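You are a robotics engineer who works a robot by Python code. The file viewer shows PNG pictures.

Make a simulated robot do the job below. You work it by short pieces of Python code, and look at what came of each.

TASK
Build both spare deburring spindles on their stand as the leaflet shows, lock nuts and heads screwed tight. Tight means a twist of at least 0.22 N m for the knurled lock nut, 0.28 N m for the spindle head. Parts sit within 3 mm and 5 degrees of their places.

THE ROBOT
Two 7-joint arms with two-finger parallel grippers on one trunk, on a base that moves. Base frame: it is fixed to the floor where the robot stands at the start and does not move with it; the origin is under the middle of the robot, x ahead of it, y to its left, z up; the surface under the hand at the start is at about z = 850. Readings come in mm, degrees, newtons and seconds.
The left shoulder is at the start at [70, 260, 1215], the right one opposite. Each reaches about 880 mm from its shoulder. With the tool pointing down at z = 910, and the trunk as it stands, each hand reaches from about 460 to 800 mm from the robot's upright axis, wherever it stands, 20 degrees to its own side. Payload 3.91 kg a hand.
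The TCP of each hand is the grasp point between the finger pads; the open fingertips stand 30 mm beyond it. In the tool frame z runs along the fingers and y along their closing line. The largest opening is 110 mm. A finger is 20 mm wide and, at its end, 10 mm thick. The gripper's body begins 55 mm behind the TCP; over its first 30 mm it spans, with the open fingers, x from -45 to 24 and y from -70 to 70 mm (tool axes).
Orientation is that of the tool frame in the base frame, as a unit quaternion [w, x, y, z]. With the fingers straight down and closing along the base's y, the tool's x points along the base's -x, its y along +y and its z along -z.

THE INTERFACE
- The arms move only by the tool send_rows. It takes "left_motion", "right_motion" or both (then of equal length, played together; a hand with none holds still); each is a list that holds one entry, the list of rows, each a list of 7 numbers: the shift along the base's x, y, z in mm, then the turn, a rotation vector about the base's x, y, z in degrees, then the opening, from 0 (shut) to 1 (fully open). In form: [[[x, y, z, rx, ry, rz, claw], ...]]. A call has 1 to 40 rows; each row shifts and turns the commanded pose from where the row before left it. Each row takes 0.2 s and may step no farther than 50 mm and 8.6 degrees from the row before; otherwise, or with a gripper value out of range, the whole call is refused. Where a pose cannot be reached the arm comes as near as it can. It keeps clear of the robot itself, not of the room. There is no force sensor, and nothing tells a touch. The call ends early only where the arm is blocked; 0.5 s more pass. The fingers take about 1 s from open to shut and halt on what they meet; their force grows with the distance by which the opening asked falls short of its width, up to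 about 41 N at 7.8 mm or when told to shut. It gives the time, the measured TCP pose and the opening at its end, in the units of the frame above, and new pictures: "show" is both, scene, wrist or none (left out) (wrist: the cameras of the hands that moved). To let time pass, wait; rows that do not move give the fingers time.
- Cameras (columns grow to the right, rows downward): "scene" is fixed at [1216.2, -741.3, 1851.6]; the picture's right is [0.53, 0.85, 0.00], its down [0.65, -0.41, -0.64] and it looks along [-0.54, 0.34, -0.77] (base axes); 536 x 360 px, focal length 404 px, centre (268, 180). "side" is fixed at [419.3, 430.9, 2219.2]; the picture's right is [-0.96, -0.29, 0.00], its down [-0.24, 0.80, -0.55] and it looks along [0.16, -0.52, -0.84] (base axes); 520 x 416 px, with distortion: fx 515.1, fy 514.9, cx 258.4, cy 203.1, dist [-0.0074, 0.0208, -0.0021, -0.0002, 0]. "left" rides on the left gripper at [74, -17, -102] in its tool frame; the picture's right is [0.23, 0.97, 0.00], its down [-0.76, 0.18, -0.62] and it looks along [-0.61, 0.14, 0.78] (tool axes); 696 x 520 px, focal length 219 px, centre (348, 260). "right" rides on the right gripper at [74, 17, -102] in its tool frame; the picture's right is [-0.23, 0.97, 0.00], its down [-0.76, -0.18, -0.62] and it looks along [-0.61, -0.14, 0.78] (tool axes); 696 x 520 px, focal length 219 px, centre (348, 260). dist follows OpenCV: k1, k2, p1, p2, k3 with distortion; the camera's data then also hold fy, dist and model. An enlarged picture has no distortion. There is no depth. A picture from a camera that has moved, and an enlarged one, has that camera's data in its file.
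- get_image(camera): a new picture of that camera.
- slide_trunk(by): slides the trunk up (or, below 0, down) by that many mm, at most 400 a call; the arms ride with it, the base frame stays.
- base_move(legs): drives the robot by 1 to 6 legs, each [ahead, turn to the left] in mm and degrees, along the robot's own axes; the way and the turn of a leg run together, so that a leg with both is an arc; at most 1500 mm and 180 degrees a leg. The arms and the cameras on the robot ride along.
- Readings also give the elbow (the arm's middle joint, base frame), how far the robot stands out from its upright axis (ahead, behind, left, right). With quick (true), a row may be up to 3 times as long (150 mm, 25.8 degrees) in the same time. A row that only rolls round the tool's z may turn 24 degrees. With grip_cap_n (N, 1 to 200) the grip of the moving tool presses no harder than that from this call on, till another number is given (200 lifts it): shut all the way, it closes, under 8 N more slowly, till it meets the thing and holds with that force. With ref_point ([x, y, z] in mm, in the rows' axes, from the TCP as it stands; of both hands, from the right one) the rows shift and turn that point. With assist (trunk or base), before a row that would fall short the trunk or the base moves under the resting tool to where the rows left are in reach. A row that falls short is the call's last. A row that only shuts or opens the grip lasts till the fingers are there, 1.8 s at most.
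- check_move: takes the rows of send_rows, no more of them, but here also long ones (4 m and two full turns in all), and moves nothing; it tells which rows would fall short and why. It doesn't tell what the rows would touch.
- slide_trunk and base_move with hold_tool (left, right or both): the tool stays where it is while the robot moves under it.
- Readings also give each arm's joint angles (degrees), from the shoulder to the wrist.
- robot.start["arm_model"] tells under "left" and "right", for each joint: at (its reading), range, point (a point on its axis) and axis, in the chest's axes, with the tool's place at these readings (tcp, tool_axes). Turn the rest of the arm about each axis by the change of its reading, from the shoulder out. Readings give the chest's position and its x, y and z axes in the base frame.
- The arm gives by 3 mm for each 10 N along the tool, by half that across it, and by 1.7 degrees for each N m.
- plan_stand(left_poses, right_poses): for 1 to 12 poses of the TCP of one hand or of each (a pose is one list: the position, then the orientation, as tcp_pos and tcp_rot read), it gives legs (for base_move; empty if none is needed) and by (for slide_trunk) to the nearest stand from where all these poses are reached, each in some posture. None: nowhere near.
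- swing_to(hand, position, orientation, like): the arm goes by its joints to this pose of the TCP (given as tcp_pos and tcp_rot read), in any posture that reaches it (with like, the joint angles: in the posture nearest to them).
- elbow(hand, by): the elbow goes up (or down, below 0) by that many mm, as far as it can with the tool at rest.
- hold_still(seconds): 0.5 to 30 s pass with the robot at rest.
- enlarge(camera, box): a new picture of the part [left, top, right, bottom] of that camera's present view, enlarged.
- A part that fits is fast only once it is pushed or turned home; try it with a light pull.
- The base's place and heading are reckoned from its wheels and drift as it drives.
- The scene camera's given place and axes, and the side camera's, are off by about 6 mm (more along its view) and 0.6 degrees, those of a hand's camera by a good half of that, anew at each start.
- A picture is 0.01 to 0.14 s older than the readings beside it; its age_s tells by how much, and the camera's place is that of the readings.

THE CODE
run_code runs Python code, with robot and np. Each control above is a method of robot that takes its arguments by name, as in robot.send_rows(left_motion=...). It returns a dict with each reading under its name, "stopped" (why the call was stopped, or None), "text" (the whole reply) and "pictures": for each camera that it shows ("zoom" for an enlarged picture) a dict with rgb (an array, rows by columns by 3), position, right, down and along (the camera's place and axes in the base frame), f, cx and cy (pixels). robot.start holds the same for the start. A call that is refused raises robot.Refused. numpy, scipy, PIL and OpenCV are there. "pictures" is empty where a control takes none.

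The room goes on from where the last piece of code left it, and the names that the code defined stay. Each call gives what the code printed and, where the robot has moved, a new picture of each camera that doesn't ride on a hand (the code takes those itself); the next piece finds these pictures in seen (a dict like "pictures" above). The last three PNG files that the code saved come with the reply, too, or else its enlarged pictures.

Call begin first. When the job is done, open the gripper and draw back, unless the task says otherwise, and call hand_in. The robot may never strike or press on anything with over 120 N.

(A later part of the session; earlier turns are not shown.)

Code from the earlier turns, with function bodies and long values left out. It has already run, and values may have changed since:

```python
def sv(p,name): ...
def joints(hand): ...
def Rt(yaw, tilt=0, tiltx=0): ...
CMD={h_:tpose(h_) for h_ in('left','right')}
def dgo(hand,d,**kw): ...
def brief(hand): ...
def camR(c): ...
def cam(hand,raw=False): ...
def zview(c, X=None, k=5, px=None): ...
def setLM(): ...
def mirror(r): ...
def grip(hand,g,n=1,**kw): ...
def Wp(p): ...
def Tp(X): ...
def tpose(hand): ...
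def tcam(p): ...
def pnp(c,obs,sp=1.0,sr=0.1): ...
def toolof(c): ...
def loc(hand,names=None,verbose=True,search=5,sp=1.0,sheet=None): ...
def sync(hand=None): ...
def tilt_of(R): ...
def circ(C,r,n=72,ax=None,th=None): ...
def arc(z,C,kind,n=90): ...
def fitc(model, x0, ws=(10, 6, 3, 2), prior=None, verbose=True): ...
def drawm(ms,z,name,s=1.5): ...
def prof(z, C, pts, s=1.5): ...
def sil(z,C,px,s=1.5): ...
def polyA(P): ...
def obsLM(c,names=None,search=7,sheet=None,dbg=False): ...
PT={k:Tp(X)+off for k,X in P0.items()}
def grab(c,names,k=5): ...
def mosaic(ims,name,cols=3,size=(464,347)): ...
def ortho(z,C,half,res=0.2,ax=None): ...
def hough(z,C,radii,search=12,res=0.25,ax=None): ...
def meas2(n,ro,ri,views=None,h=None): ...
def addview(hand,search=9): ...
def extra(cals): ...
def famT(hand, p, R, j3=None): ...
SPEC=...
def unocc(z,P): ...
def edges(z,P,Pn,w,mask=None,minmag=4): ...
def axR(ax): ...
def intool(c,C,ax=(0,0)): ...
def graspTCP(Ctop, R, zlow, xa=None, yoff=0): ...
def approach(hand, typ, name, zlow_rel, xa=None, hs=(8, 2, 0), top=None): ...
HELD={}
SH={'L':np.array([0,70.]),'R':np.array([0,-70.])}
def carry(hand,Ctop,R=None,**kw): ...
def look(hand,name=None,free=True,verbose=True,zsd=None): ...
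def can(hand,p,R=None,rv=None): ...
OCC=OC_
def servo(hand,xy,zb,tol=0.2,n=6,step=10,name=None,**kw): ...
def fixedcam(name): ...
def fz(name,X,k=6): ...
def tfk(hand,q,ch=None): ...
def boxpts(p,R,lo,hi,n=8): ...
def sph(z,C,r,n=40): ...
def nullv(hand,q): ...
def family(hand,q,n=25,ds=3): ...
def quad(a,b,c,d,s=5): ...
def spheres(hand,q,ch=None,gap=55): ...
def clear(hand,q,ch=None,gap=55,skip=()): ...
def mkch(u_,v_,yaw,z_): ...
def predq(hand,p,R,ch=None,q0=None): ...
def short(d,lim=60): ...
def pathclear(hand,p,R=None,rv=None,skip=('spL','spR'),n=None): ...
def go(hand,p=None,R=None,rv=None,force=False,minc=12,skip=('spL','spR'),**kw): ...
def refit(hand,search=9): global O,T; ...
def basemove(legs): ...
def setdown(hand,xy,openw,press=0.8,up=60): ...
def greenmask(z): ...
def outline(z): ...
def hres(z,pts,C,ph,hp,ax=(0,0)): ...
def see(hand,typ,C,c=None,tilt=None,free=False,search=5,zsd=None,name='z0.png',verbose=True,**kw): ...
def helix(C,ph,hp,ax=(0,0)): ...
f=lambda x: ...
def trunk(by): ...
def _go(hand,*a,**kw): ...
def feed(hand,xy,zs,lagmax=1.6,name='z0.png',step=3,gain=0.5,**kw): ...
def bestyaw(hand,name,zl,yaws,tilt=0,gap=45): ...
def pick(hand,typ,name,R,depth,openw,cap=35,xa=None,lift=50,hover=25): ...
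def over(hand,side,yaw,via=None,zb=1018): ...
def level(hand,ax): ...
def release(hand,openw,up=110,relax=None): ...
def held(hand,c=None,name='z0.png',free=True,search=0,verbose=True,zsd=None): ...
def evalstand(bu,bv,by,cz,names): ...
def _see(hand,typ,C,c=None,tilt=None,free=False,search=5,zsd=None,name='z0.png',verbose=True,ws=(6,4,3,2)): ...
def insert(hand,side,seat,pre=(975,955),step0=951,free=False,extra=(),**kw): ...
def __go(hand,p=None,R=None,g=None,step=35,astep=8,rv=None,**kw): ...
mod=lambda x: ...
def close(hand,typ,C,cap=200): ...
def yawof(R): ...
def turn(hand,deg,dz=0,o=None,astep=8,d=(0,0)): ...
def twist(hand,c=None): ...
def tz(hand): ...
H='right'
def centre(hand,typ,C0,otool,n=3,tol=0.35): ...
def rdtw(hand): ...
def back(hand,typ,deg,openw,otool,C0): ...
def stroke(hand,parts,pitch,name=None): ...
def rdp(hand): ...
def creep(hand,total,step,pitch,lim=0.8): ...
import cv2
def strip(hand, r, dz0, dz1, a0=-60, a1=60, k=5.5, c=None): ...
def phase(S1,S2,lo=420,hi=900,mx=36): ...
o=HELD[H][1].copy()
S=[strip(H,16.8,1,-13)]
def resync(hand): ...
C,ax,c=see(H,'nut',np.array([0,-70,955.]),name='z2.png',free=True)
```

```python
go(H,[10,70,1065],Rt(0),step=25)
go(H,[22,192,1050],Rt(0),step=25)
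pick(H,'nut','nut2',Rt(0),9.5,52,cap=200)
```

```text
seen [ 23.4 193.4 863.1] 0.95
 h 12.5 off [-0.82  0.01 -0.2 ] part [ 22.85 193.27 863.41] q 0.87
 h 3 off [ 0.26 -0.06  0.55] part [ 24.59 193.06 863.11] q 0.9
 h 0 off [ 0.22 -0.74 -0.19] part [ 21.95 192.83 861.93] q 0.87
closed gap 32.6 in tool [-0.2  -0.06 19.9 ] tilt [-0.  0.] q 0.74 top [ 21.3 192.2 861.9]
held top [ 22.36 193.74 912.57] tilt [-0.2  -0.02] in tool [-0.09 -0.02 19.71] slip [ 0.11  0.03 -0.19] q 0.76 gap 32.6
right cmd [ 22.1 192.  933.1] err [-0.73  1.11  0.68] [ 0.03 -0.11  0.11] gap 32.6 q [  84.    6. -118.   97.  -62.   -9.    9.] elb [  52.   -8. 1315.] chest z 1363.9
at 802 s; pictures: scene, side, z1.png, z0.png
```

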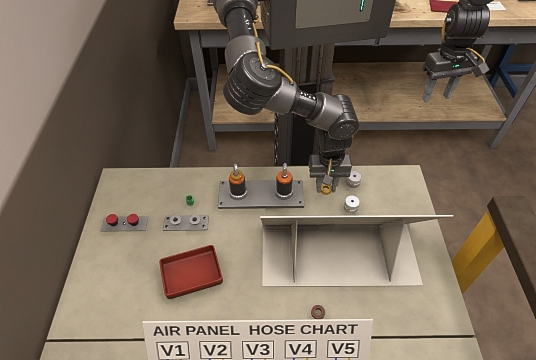

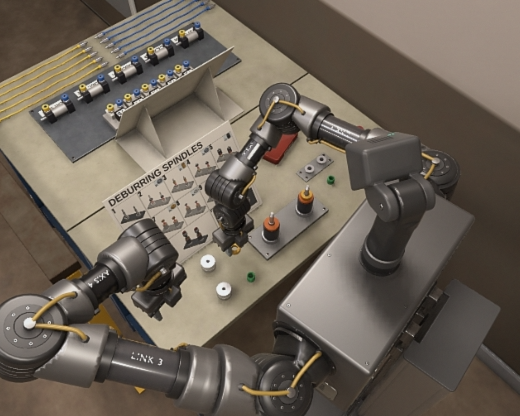

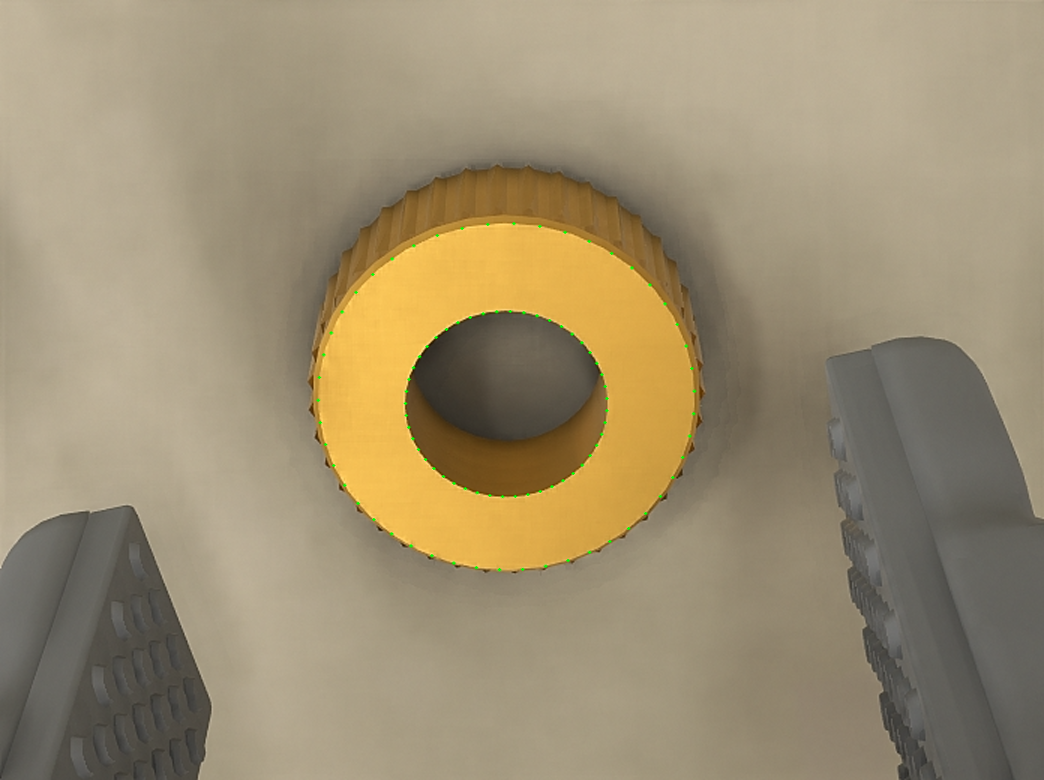

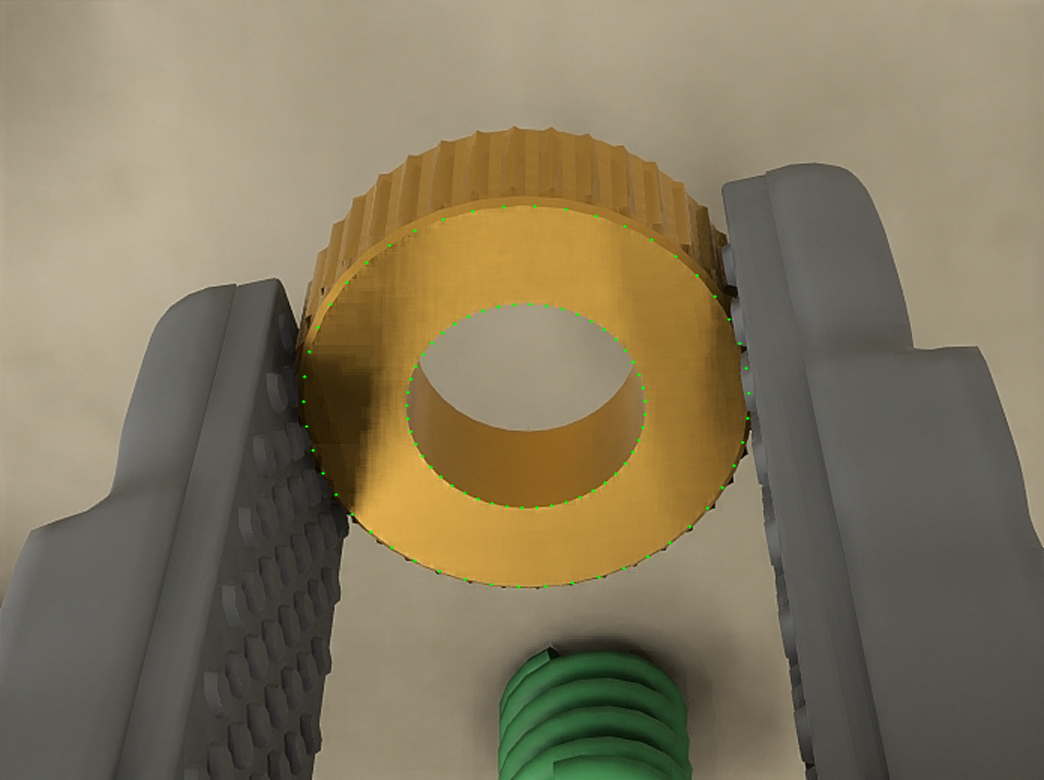

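```python
over(H,'L',0)
B,ax=servo(H,SH['L'],1003,name='z0.png')
B,ax=servo(H,SH['L'],988,n=3,name='z0.png')
B,ax=servo(H,SH['L'],970,n=3,name='z1.png')
B,ax=servo(H,SH['L'],954.5,n=4,name='z2.png')
tz(H)
```

```text
right cmd [   0.1   70.  1049.7] err [0.65 0.89 0.46] [ 0.17 -0.19  0.22] gap 32.6 q [  97.   27. -113.  126.  -70.   -7.   17.] elb [  49. -144. 1399.] chest z 1367.6
 bottom [  -0.28   70.43 1002.26] tilt [0.  0.2] tool [-0.22 -0.05 19.93] q 0.78 lm s1s2s4 cmd-true [ 0.08 -0.37  0.39] gap 32.6
 bottom [  -0.68   70.01 1002.64] tilt [-0.   0.2] tool [-0.19 -0.05 19.88] q 0.75 lm s1s2s4 cmd-true [ 0.71 -0.19  0.43] gap 32.6
 bottom [  -0.34   70.16 1002.65] tilt [-0.1  0.2] tool [-0.17 -0.04 19.84] q 0.77 lm s1s2s4 cmd-true [ 0.74 -0.36  0.64] gap 32.6
 bottom [   0.9    70.22 1003.34] tilt [-0.1  0.3] tool [-0.22 -0.06 19.92] q 0.76 lm s1s2s4 cmd-true [-0.4  -0.5   0.05] gap 32.6
 bottom [   0.24   70.38 1003.05] tilt [-0.1  0.3] tool [-0.2  -0.05 19.88] q 0.77 lm s1s2s4 cmd-true [-0.2 -0.8  0.2] gap 32.6
 bottom [  -0.71   69.38 1002.66] tilt [-0.   0.2] tool [-0.2  -0.05 19.89] q 0.74 lm s1s2s4 cmd-true [0.65 0.02 0.57] gap 32.6
 bottom [ -0.35  69.85 987.61] tilt [-0.2  0.2] tool [-0.22 -0.06 19.93] q 0.82 lm s1s2s4 cmd-true [ 0.61 -0.14  0.87] gap 32.6
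 bottom [ -0.36  70.12 987.91] tilt [-0.2  0.2] tool [-0.2  -0.05 19.89] q 0.77 lm s1s2s4 cmd-true [ 0.84 -0.32  0.8 ] gap 32.6
 bottom [ -0.15  70.   987.97] tilt [-0.2  0.2] tool [-0.17 -0.04 19.83] q 0.79 lm s1s2s4 cmd-true [ 0.88 -0.29  0.85] gap 32.6
 bottom [  0.37  69.15 970.05] tilt [-0.1  0.6] tool [-0.31 -0.07 20.04] q 0.64 lm s1s2s4 cmd-true [0.21 0.63 0.58] gap 32.6
 bottom [  0.38  69.13 969.85] tilt [-0.1  0.5] tool [-0.3  -0.07 20.02] q 0.62 lm s1s2s4 cmd-true [0.01 1.13 0.78] gap 32.6
 bottom [ -0.41  70.52 970.2 ] tilt [-0.2  0.6] tool [-0.31 -0.07 20.04] q 0.67 lm s1s2s4 cmd-true [0.57 0.16 0.49] gap 32.6
 bottom [  0.46  70.   954.84] tilt [-0.2  0.4] tool [-0.18 -0.04 19.85] q 0.53 lm s1s2 cmd-true [0.1  0.39 0.32] gap 32.6
 bottom [  0.56  70.05 954.88] tilt [-0.2  0.5] tool [-0.23 -0.05 19.94] q 0.56 lm s1s2 cmd-true [-0.33  0.35  0.02] gap 32.6
 bottom [ -0.06  70.04 954.61] tilt [-0.2  0.4] tool [-0.22 -0.05 19.92] q 0.52 lm s1s2 cmd-true [0.03 0.34 0.12] gap 32.6
  tool [  0.21  69.98 986.53] cmd-true [0.03 0.34 0.12] twist 0.19 lm s1s2 J7 11.1 gap 32.6
at 814 s; pictures: scene, side, z0.png, z1.png, z2.png
```

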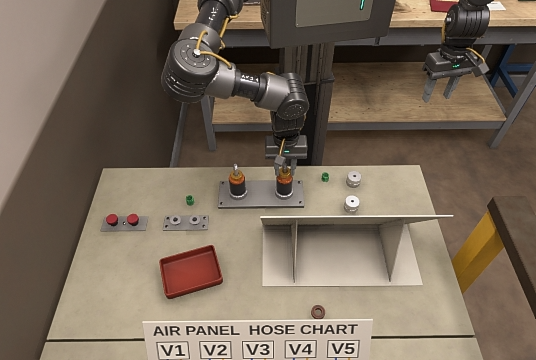

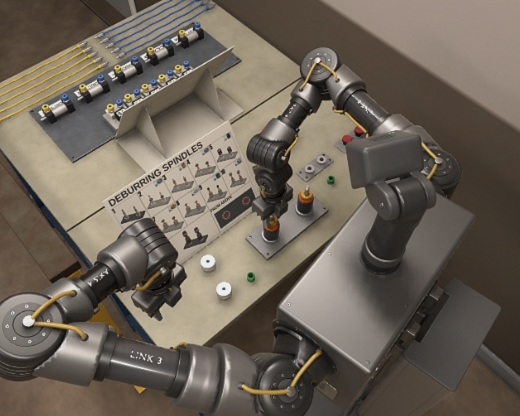

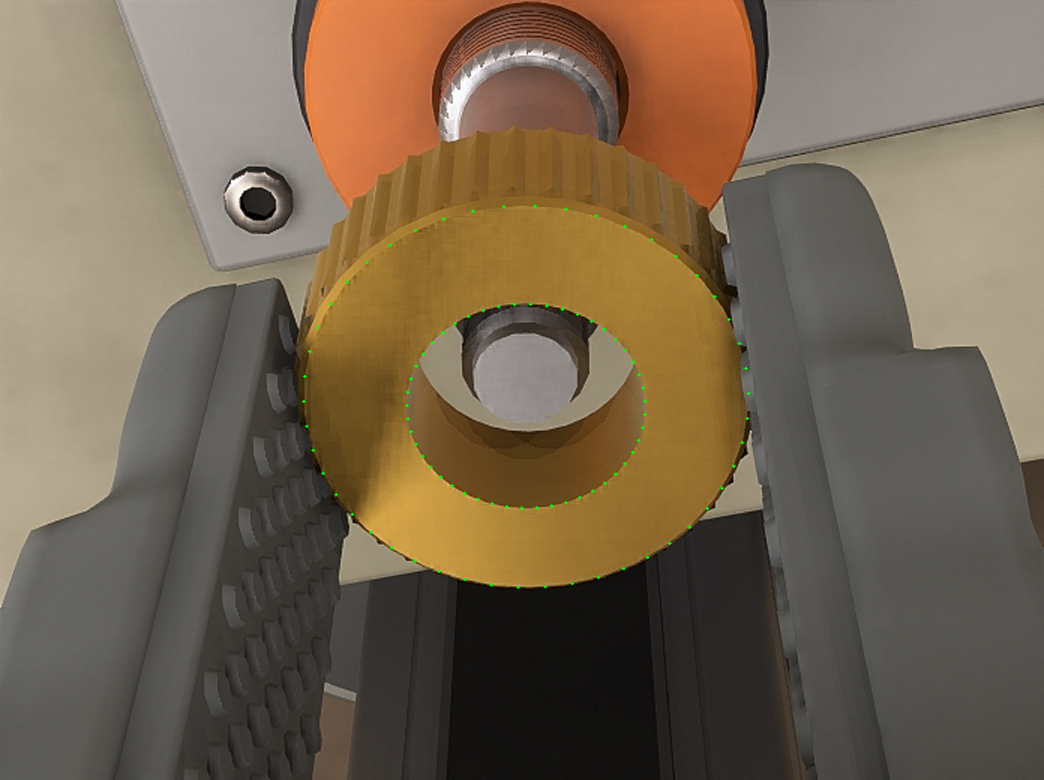

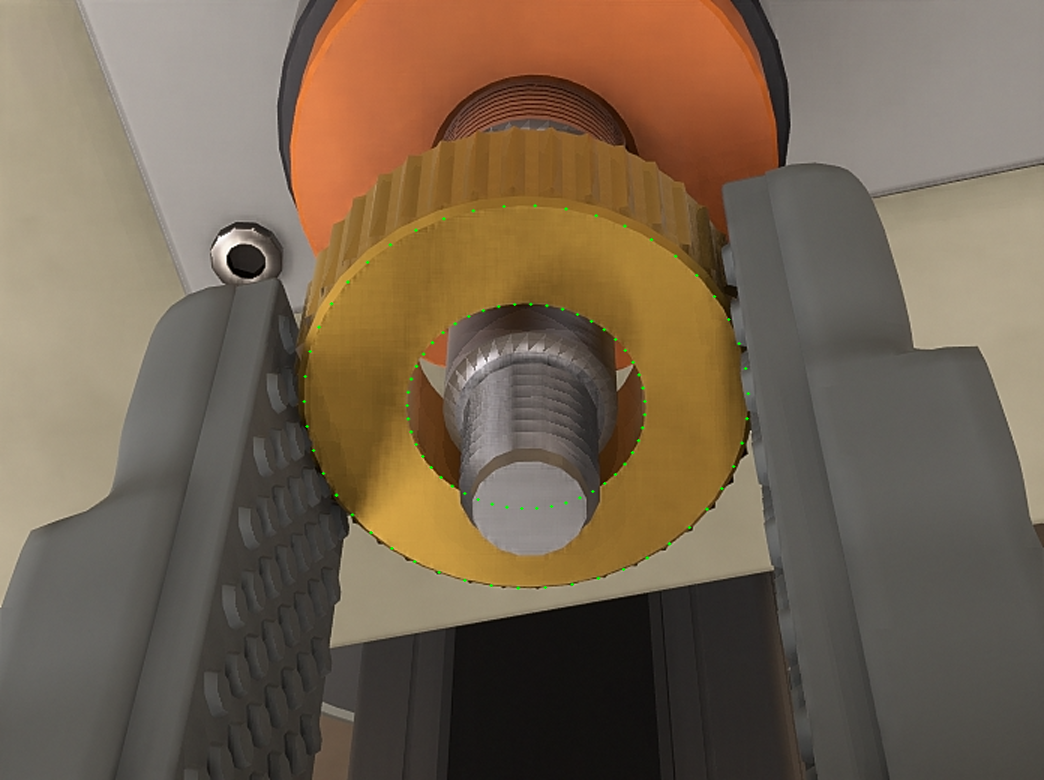

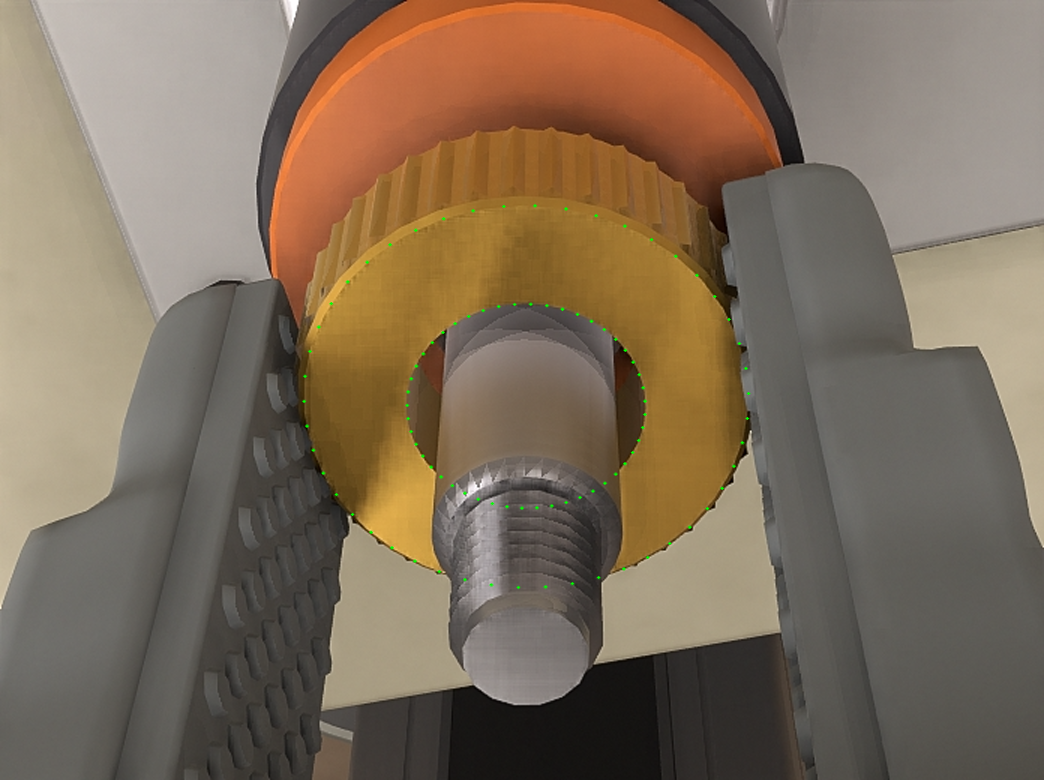

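```python
ok=feed(H,SH['L'],[952.5,951,949.5,948,947,946,945.2,944.6],free=False,lagmax=1.9);print(ok,feed.lag)
if not ok:
    B,ax=look(H,free=False,verbose=False)
    if B[2]<948:
        stroke(H,[45,45,45],1.0,name='z1.png');print(joints(H))
```

```text
bottom [  0.07  70.41 951.72] tilt [-0.4  0.4] tool [-0.2  -0.04 19.87] q 0.53 lm s1s2 cmd-true [-0.07 -0.17  0.9 ] gap 32.6
 bottom [  0.25  69.36 950.47] tilt [-0.3  0.4] tool [-0.22 -0.05 19.9 ] q 0.57 lm s1s2 cmd-true [-0.32  0.73  0.62] gap 32.6
 bottom [ -0.52  70.26 948.94] tilt [-0.3  0.3] tool [-0.2  -0.04 19.88] q 0.52 lm s1s2 cmd-true [0.4  0.14 0.67] gap 32.6
 bottom [ -0.16  69.96 947.25] tilt [-0.3  0.3] tool [-0.21 -0.05 20.17] q 0.55 lm s1s2 cmd-true [0.27 0.34 0.57] gap 32.6
 bottom [ -0.13  69.97 947.29] tilt [-0.3  0.3] tool [-0.2  -0.05 20.14] q 0.57 lm s1s2 cmd-true [ 0.34  0.34 -0.44] gap 32.6
 bottom [ -0.13  69.96 947.31] tilt [-0.3  0.3] tool [-0.18 -0.04 20.1 ] q 0.55 lm s1s2 cmd-true [ 0.42  0.37 -1.42] gap 32.6
 bottom [ -0.13  69.97 947.3 ] tilt [-0.3  0.3] tool [-0.19 -0.05 20.11] q 0.55 lm s1s2 cmd-true [ 0.48  0.38 -2.23] gap 32.6
LAG 2.1 tilt [-0.3  0.3]
False 2.1043852211863623
  yaw -45 bottom [ -0.43  70.32 947.  ] intool [-0.23 -0.07 20.24] cmd-true [ 0.82  0.07 -2.17] twist 0.30 rd 0.3 lm s1
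  yaw -90 bottom [  0.03  70.27 946.54] intool [-0.29 -0.09 20.34] cmd-true [ 0.28  0.27 -1.94] twist 0.03 rd -0.04 lm s4
  yaw -135 bottom [  0.14  70.23 946.74] intool [-0.24 -0.08 20.26] cmd-true [ 0.19  0.25 -2.19] twist 0.18 rd 0.0 lm w1w2s4
[  85.2   26.5 -112.3  118.8  -70.4  -15.3  144.9]
at 821 s; pictures: scene, side, z0.png, z1.png
```

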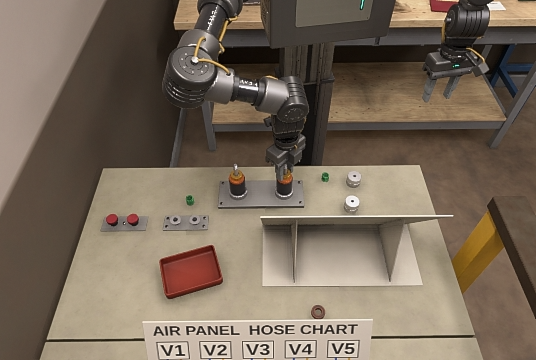

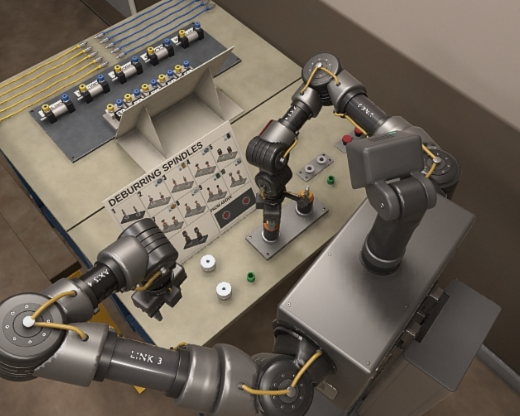

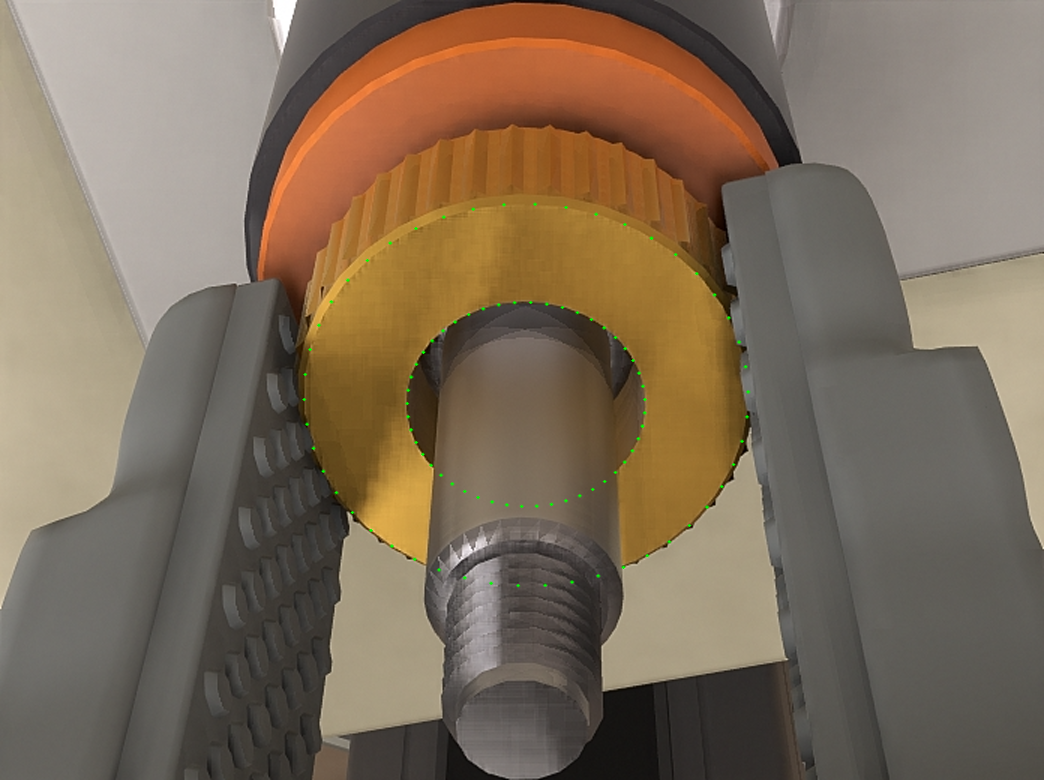

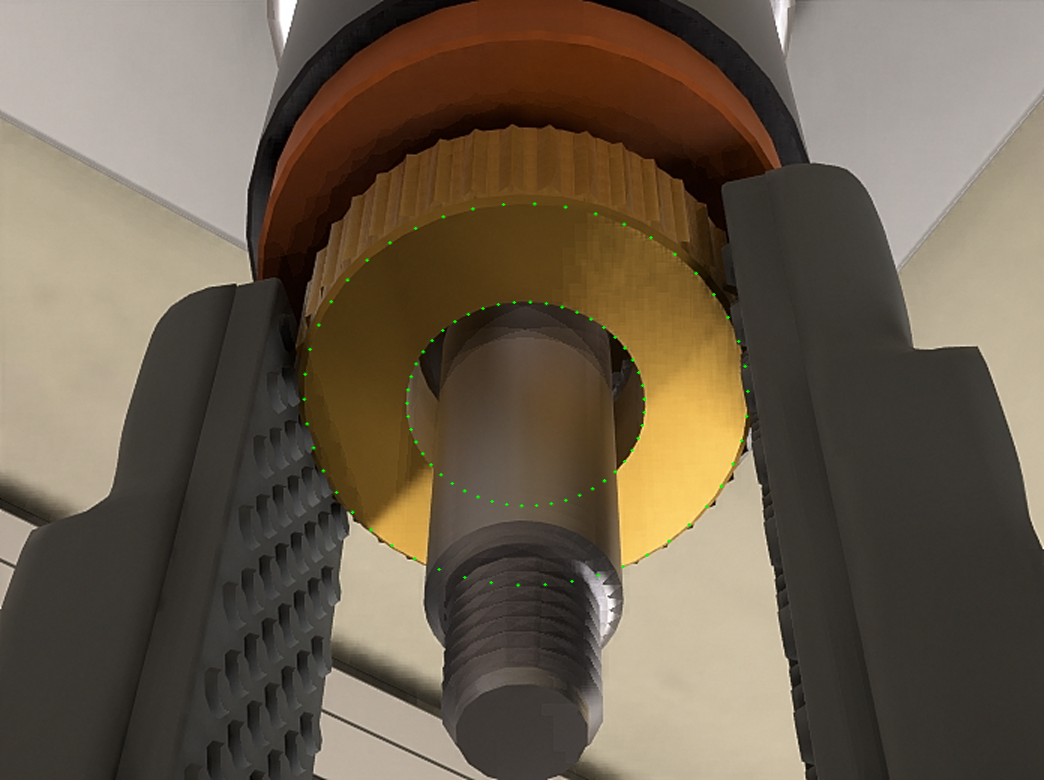

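```python
dgo(H,[0,0,4.2],step=3);B,ax=look(H,free=False);dgo(H,[0,0,-1.8],step=3)
if B[2]<947.3:
    for s in range(3):
        back(H,'nut',270,50,[0,0,21.0],np.array([0,70,958.8-0.75*s]))
        B=stroke(H,[135,135],1.0,name='z%d.png'%s)
print(joints(H))
```

```text
bottom [  0.15  70.32 946.62] tilt [0.4 0. ] tool [-0.31 -0.07 20.38] q 0.53 lm w1s4 cmd-true [0.21 0.2  2.01] gap 32.6
  centre: part [ -0.84  70.86 959.54] off [ 0.05 -0.01  1.36] q 0.57
  centre: part [  0.82  70.43 957.06] off [-0.48 -0.59 -0.68] q 0.56
closed gap 32.6 in tool [ 0.49 -0.06 21.54] tilt [ 0. -0.] q 0.53 top [  1.7  69.8 959.4]
  yaw 0 bottom [ -0.05  70.09 946.47] intool [ 0.48 -0.04 21.5 ] cmd-true [-0.04  0.9   0.24] twist 0.18 rd 0.11 lm s1s2
  yaw -135 bottom [  0.02  70.01 946.24] intool [ 0.56 -0.05 21.46] cmd-true [-0.31  0.81  0.13] twist 0.27 rd 0.11 lm w1w2s4
  centre: part [  1.87  70.37 957.87] off [-0.47 -0.08 -1.46] q 0.59
  centre: part [  0.01  72.07 959.25] off [ 0.46 -0.11  0.16] q 0.57
closed gap 32.5 in tool [-0.22 -0.07 20.51] tilt [-0.3 -0.1] q 0.53 top [  0.   72.1 959.3]
  yaw 0 bottom [ -0.09  70.1  945.74] intool [-0.27 -0.05 20.62] cmd-true [-0.16  0.21 -0.36] twist -0.04 rd -0.15 lm s1s2
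  yaw -135 bottom [  0.52  69.98 945.59] intool [-0.28 -0.05 20.61] cmd-true [-0.87  0.38 -0.59] twist 0.29 rd 0.0 lm w1w2s4
  centre: part [  1.77  70.06 956.57] off [-0.41 -0.49 -0.2 ] q 0.55
closed gap 32.6 in tool [ 0.05 -0.08 21.08] tilt [ 0.  -0.2] q 0.52 top [  1.9  70.  956.6]
  yaw 0 bottom [  0.09  70.   945.14] intool [ 0.04 -0.07 21.02] cmd-true [-0.6   0.49 -0.93] twist 0.01 rd -0.04 lm s1s2
  yaw -135 bottom [  0.18  70.19 944.57] intool [-0.45 -0.06 21.18] cmd-true [-0.3   0.7  -0.89] twist 0.08 rd -0.13 lm w1s4
[  84.7   26.7 -111.9  118.8  -70.6  -15.6  144.8]
at 874 s; pictures: scene, side, z0.png, z1.png, z2.png
```

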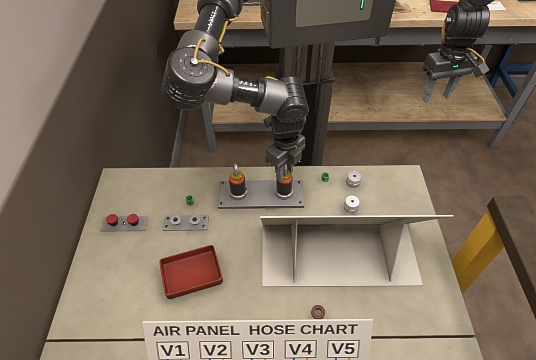

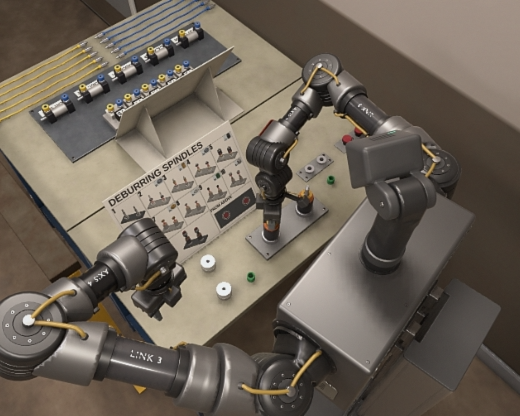

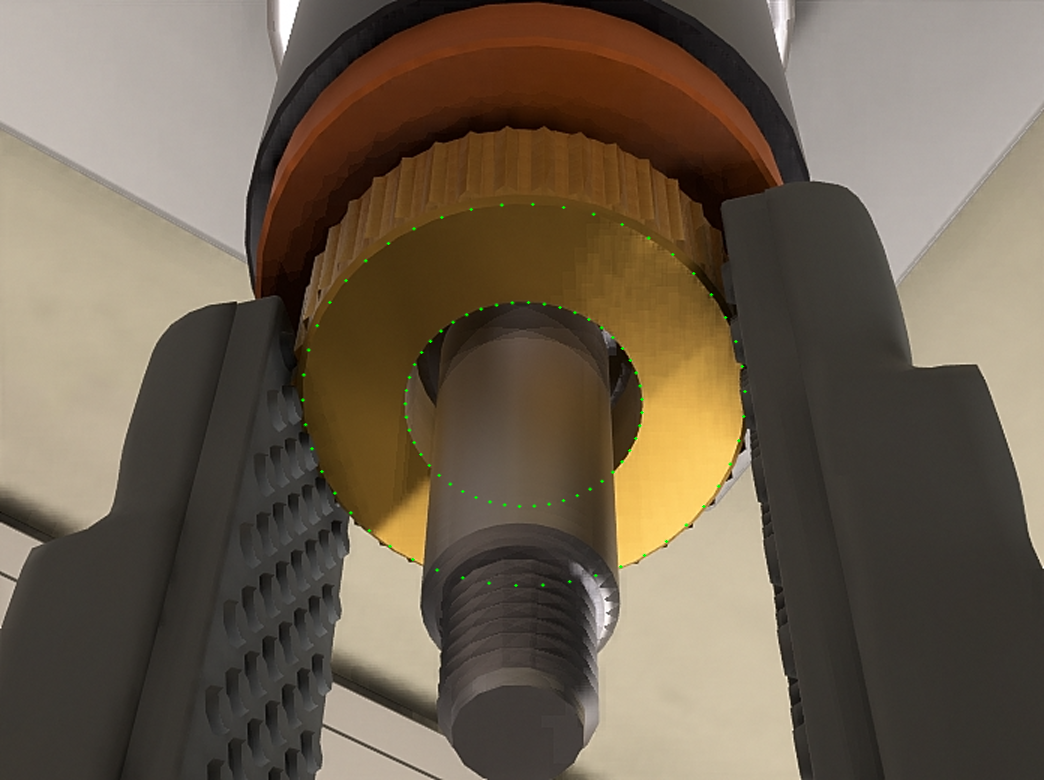

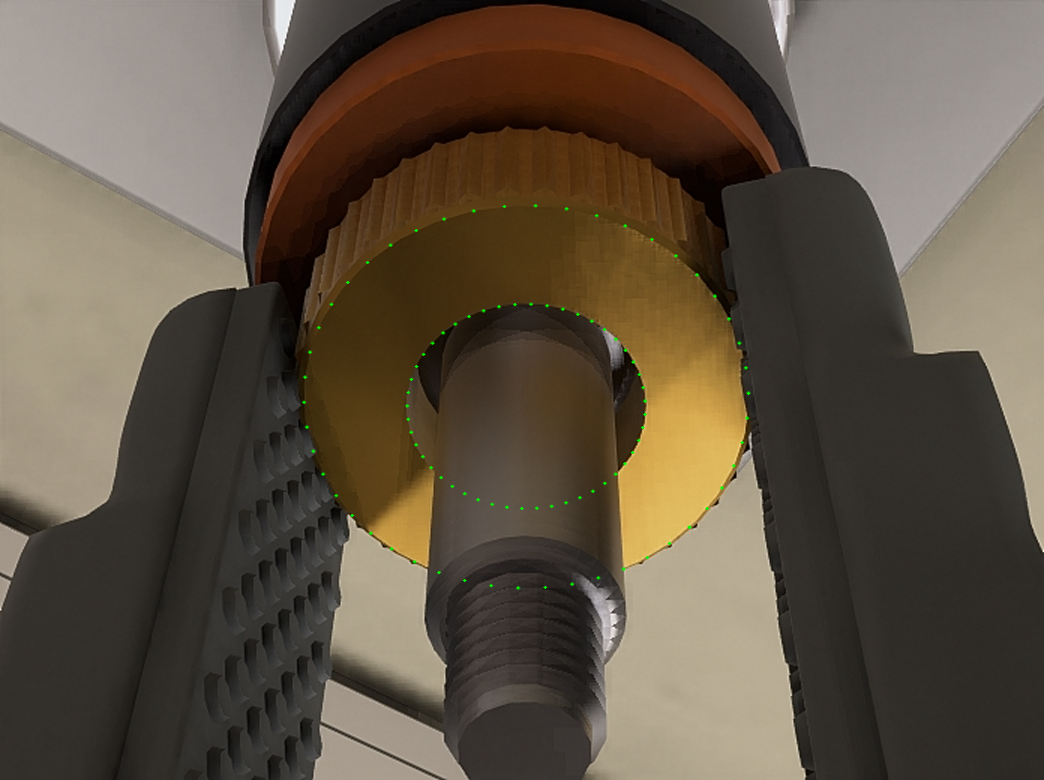

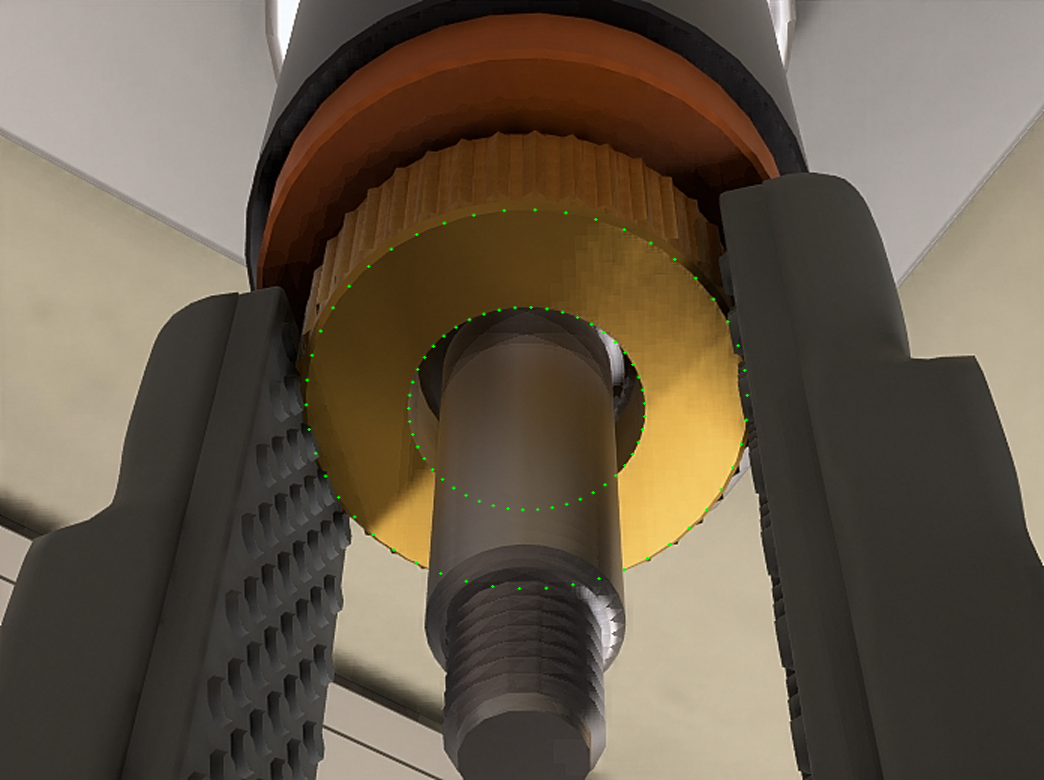

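```python
back(H,'nut',270,50,[0,0,21.0],np.array([0,70,956.6]))
d,t=creep(H,270,15,1.0);B,ax=look(H,free=False)
if t<0.8:
    back(H,'nut',270,50,[0,0,20.7],np.array([0,70,955.9]))
    d,t=creep(H,180,15,1.0)
    if t<0.8:d,t=creep(H,90,4,1.0)
    B,ax=look(H,free=False,name='z1.png')
    S=[strip(H,16.8,1,-13)]
    for i in range(8):
        turn(H,-2);t=rdtw(H);S.append(strip(H,16.8,1,-13));ph=phase(S[-2],S[-1]);print(t,ph)
        if t>1.5 or (i>0 and ph[0]<-1.7):break
    sv(np.vstack(S),'z0.png')
```

```text
centre: part [ -0.21  70.05 956.36] off [ 0.93 -1.12 -0.47] q 0.61
  centre: part [  1.13  70.35 955.78] off [-0.35 -0.09 -0.6 ] q 0.55
closed gap 32.0 in tool [ 0.58 -0.03 21.33] tilt [0.3 0.1] q 0.51 top [  1.   70.5 956. ]
twists [-0.04, 0.16, -0.2, -0.03, 0.14, -0.01, -0.16, 0.11, 0.22, 0.02, -0.2, 0.14, -0.04, -0.09, 0.06, -0.03, -0.08, -0.24]
 bottom [ -0.15  70.13 943.93] tilt [-0.2  0.5] tool [ 0.57 -0.01 21.33] q 0.53 lm w1s4 cmd-true [ 0.17  0.34 -1.62] gap 32.0
  centre: part [ -0.52  71.63 956.28] off [ 0.29  0.03 -1.71] q 0.58
  centre: part [  1.11  71.57 955.55] off [ 0.14 -0.1   0.2 ] q 0.57
closed gap 32.4 in tool [ 0.05 -0.04 20.41] tilt [ 0.2 -0.1] q 0.51 top [  1.1  71.6 955.6]
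twists [0.12, -0.18, -0.1, -0.03, -0.19, 0.0, 0.07, 0.11, 0.22, -0.13, 0.21, 0.39]
twist 0.96 after 52 None
twists [0.23, 0.25, 0.36, 0.39, 0.25, 0.19, 0.52, 0.76, 0.47, 0.66, 0.75, 0.7, 0.96]
 bottom [ -0.15  69.9  943.12] tilt [-0.1  0.3] tool [-0.36 -0.02 20.59] q 0.63 lm s4 cmd-true [ 0.85  0.68 -2.42] gap 32.3
1.06 (-0.375, np.float64(0.97))
1.06 (-2.0, np.float64(0.93))
at 927 s; pictures: scene, side, z1.png, z0.png
```

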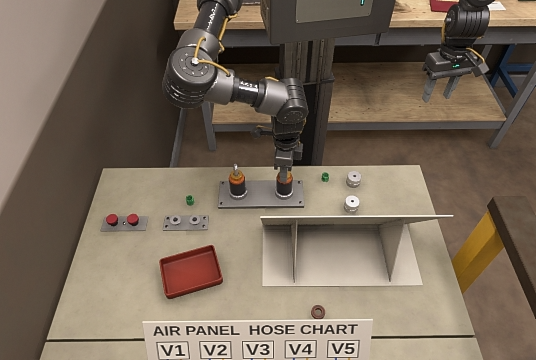

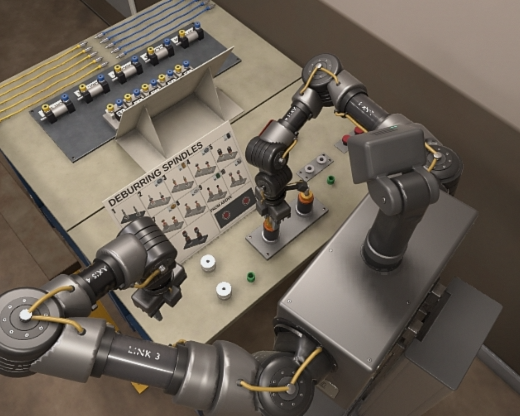

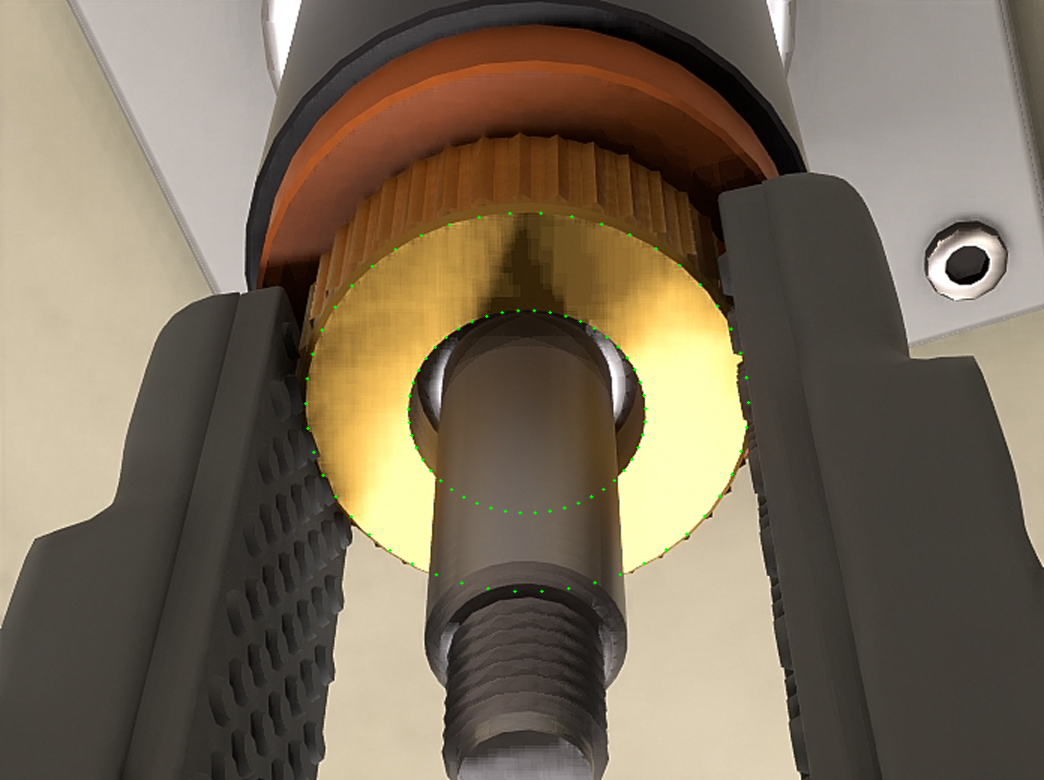

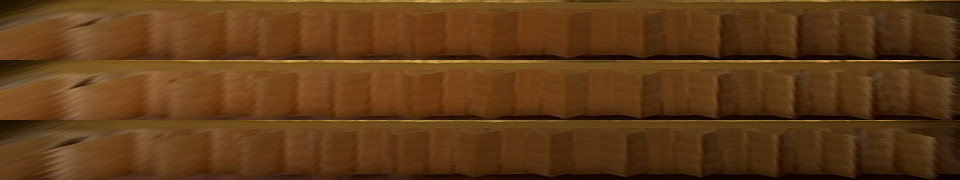

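```python
grip(H,52/110);HELD.pop(H);print('free twist',rdtw(H));dgo(H,[0,0,10],step=10)
turn(H,-yawof(CMD[H][1]),o=np.zeros(3));c=loc(H)
C,ax,c=see(H,'nut',np.array([0,70,955.]),c=c,name='z2.png',free=True);print('nut L',C,ax)
dgo(H,[0,0,75],step=20);resync(H)
print(SPEC,PT['w1'],PT['w2'])
go(H,[60,-150,1060],Rt(0),step=25);go(H,[100,-192,960],Rt(0),step=25);brief(H)
c=loc(H)
C,ax,c=see(H,'w',PT['w2'],c=c,name='z0.png');C1,ax,c=see(H,'w',PT['w1'],c=c,name='z1.png')
```

```text
free twist -0.07
loc ['s1', 's2', 's4'] shift [-0.48 -0.3  -0.34] [-0.    0.04  0.04] res 0.011
fit [ -0.12  70.11 955.15  -0.15   0.15] inl 0.61 med 0.2
nut L [ -0.12  70.11 955.15] [-0.15  0.15]
resync [ 0.63  1.21 -3.04]
{'b': {'h': 10, 'ro': 17.5, 'circ': [(0, np.float64(9.54), 'all'), (0, np.float64(11.5), 'all'), (0, np.float64(14.93), 'all'), (0, np.float64(16.68), 'all')]}, 'nut': {'h': 12, 'ro': 17.2, 'circ': [(0, 16.48, 'all'), (0, 8.84, 'all')]}, 'sp': {'h': 30, 'ro': 12, 'circ': [(0, 11.51, 'all'), (0, 9.51, 'all'), (-29.5, 12, ('near', 55))]}, 'w': {'h': 2.5, 'ro': 15.5, 'circ': [(0, 15.48, 'all'), (0, 7.24, 'all')]}, 'or': {'h': np.float64(8.0), 'ro': 22, 'circ': [(-0.5, 21.97, 'all'), (-0.8, np.float64(8.76), 'all'), (np.float64(-7.5), 21.97, ('near', 50))]}, 'h': {'h': 36, 'ro': 21.3, 'circ': [(0, 20.24, 'all'), (0, 5.29, 'all')]}, 'spr': {'h': np.float64(25.0), 'ro': 11.6}, 'sl': {'h': 53.4, 'ro': 24, 'circ': [(0, 19.05, 'all'), (-0.5, 23.95, ('far', 95)), (0, 23.5, ('near', 70)), (-52.9, 23.95, ('near', 60))]}} [  99.98 -247.98  871.86] [  99.98 -191.99  871.92]
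right cmd [ 100. -192.  960.] err [ 1.99  0.32 -1.03] [-0.08 -0.14  0.11] gap 52.3 q [  92.   58. -124.   98.  -58.   -3.  -42.] elb [ -49. -323. 1349.] chest z 1358.5
loc ['s1', 'w1', 'w2', 'w3', 'w4'] shift [ 0.37 -0.19 -0.91] [0.07 0.01 0.  ] res 0.019
fit [  99.91 -191.97  871.71] inl 0.88 med 0.09
fit [  99.93 -248.    871.74] inl 0.78 med 0.13
at 937 s; pictures: scene, side, z2.png, z0.png, z1.png
```

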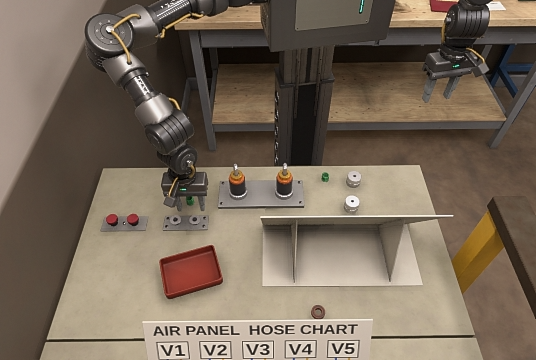

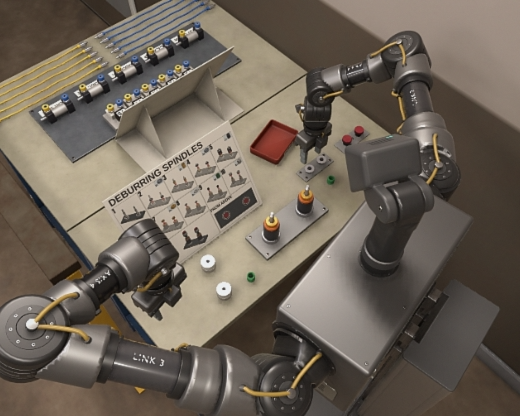

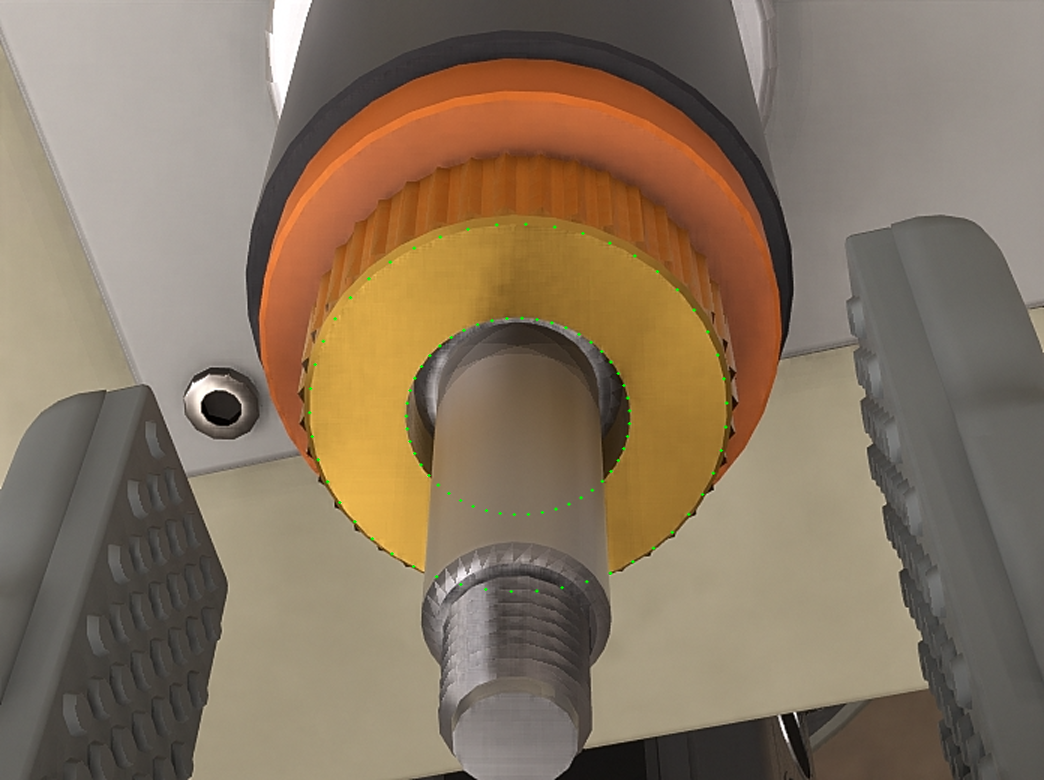

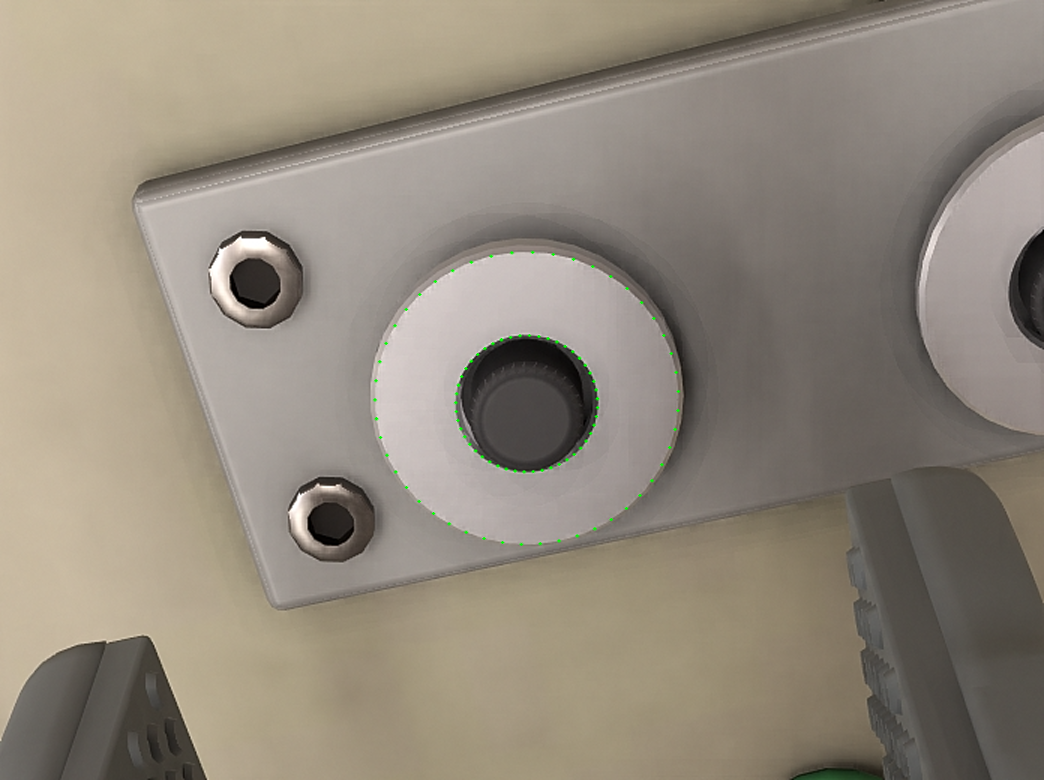

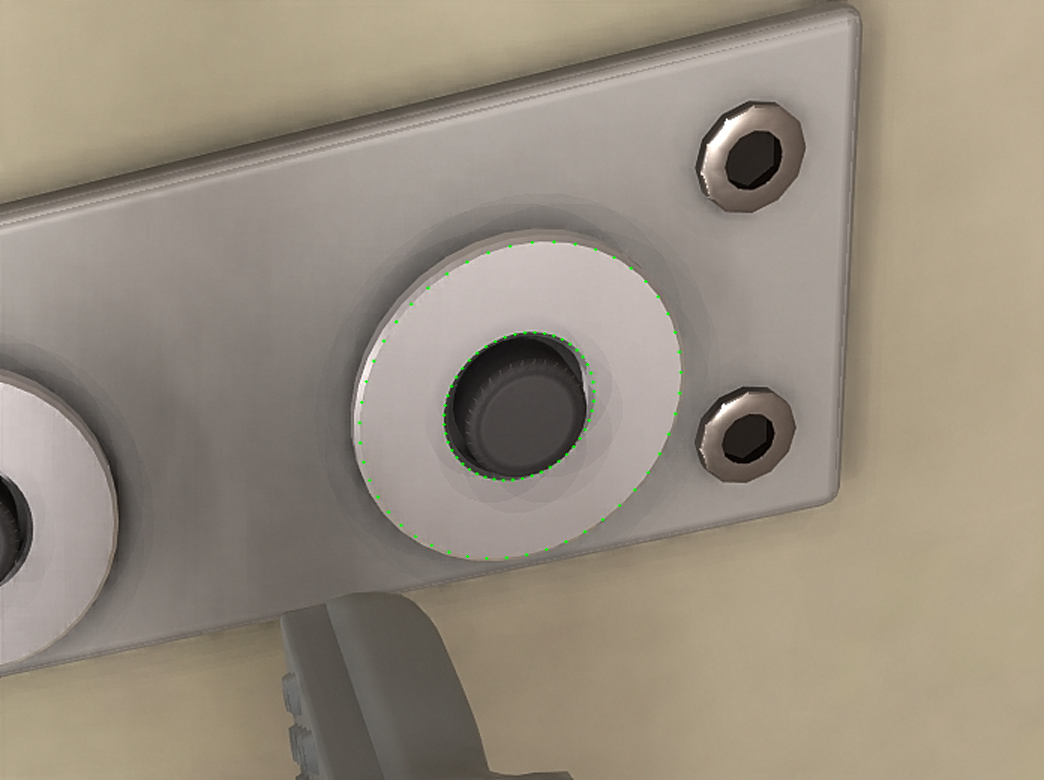

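```python
SPEC['w']['h']=3.0;SPEC['w']['ro']=16
pick(H,'w','w2',Rt(0),6.5,42,cap=200,lift=30)
```

```text
seen [ 100.1 -191.4  871.6] 0.77
 h 9.5 off [ 0.29 -0.9  -0.38] part [  99.82 -191.12  872.34] q 0.72
 h 3 off [-0.26  0.58  0.38] part [ 100.34 -191.26  872.27] q 0.68
 h 0 off [-0.43 -0.61  0.12] part [  99.49 -190.48  872.42] q 0.7
closed gap 30.8 in tool [ 0.41 -0.04 23.11] tilt [-0.5  0.2] q 0.67 top [  99.9 -191.2  873.1]
held top [  99.88 -191.1   903.38] tilt [-0.78 -0.1 ] in tool [ 0.6   0.01 22.78] slip [ 0.19  0.06 -0.33] q 0.72 gap 30.8
right cmd [  97.7 -192.6  925.3] err [1.74 1.18 0.59] [-0.08 -0.14 -0.04] gap 30.8 q [  84.   57. -119.   94.  -56.   -5.  -45.] elb [ -45. -319. 1327.] chest z 1361.3
at 945 s; pictures: scene, side, z1.png, z0.png
```

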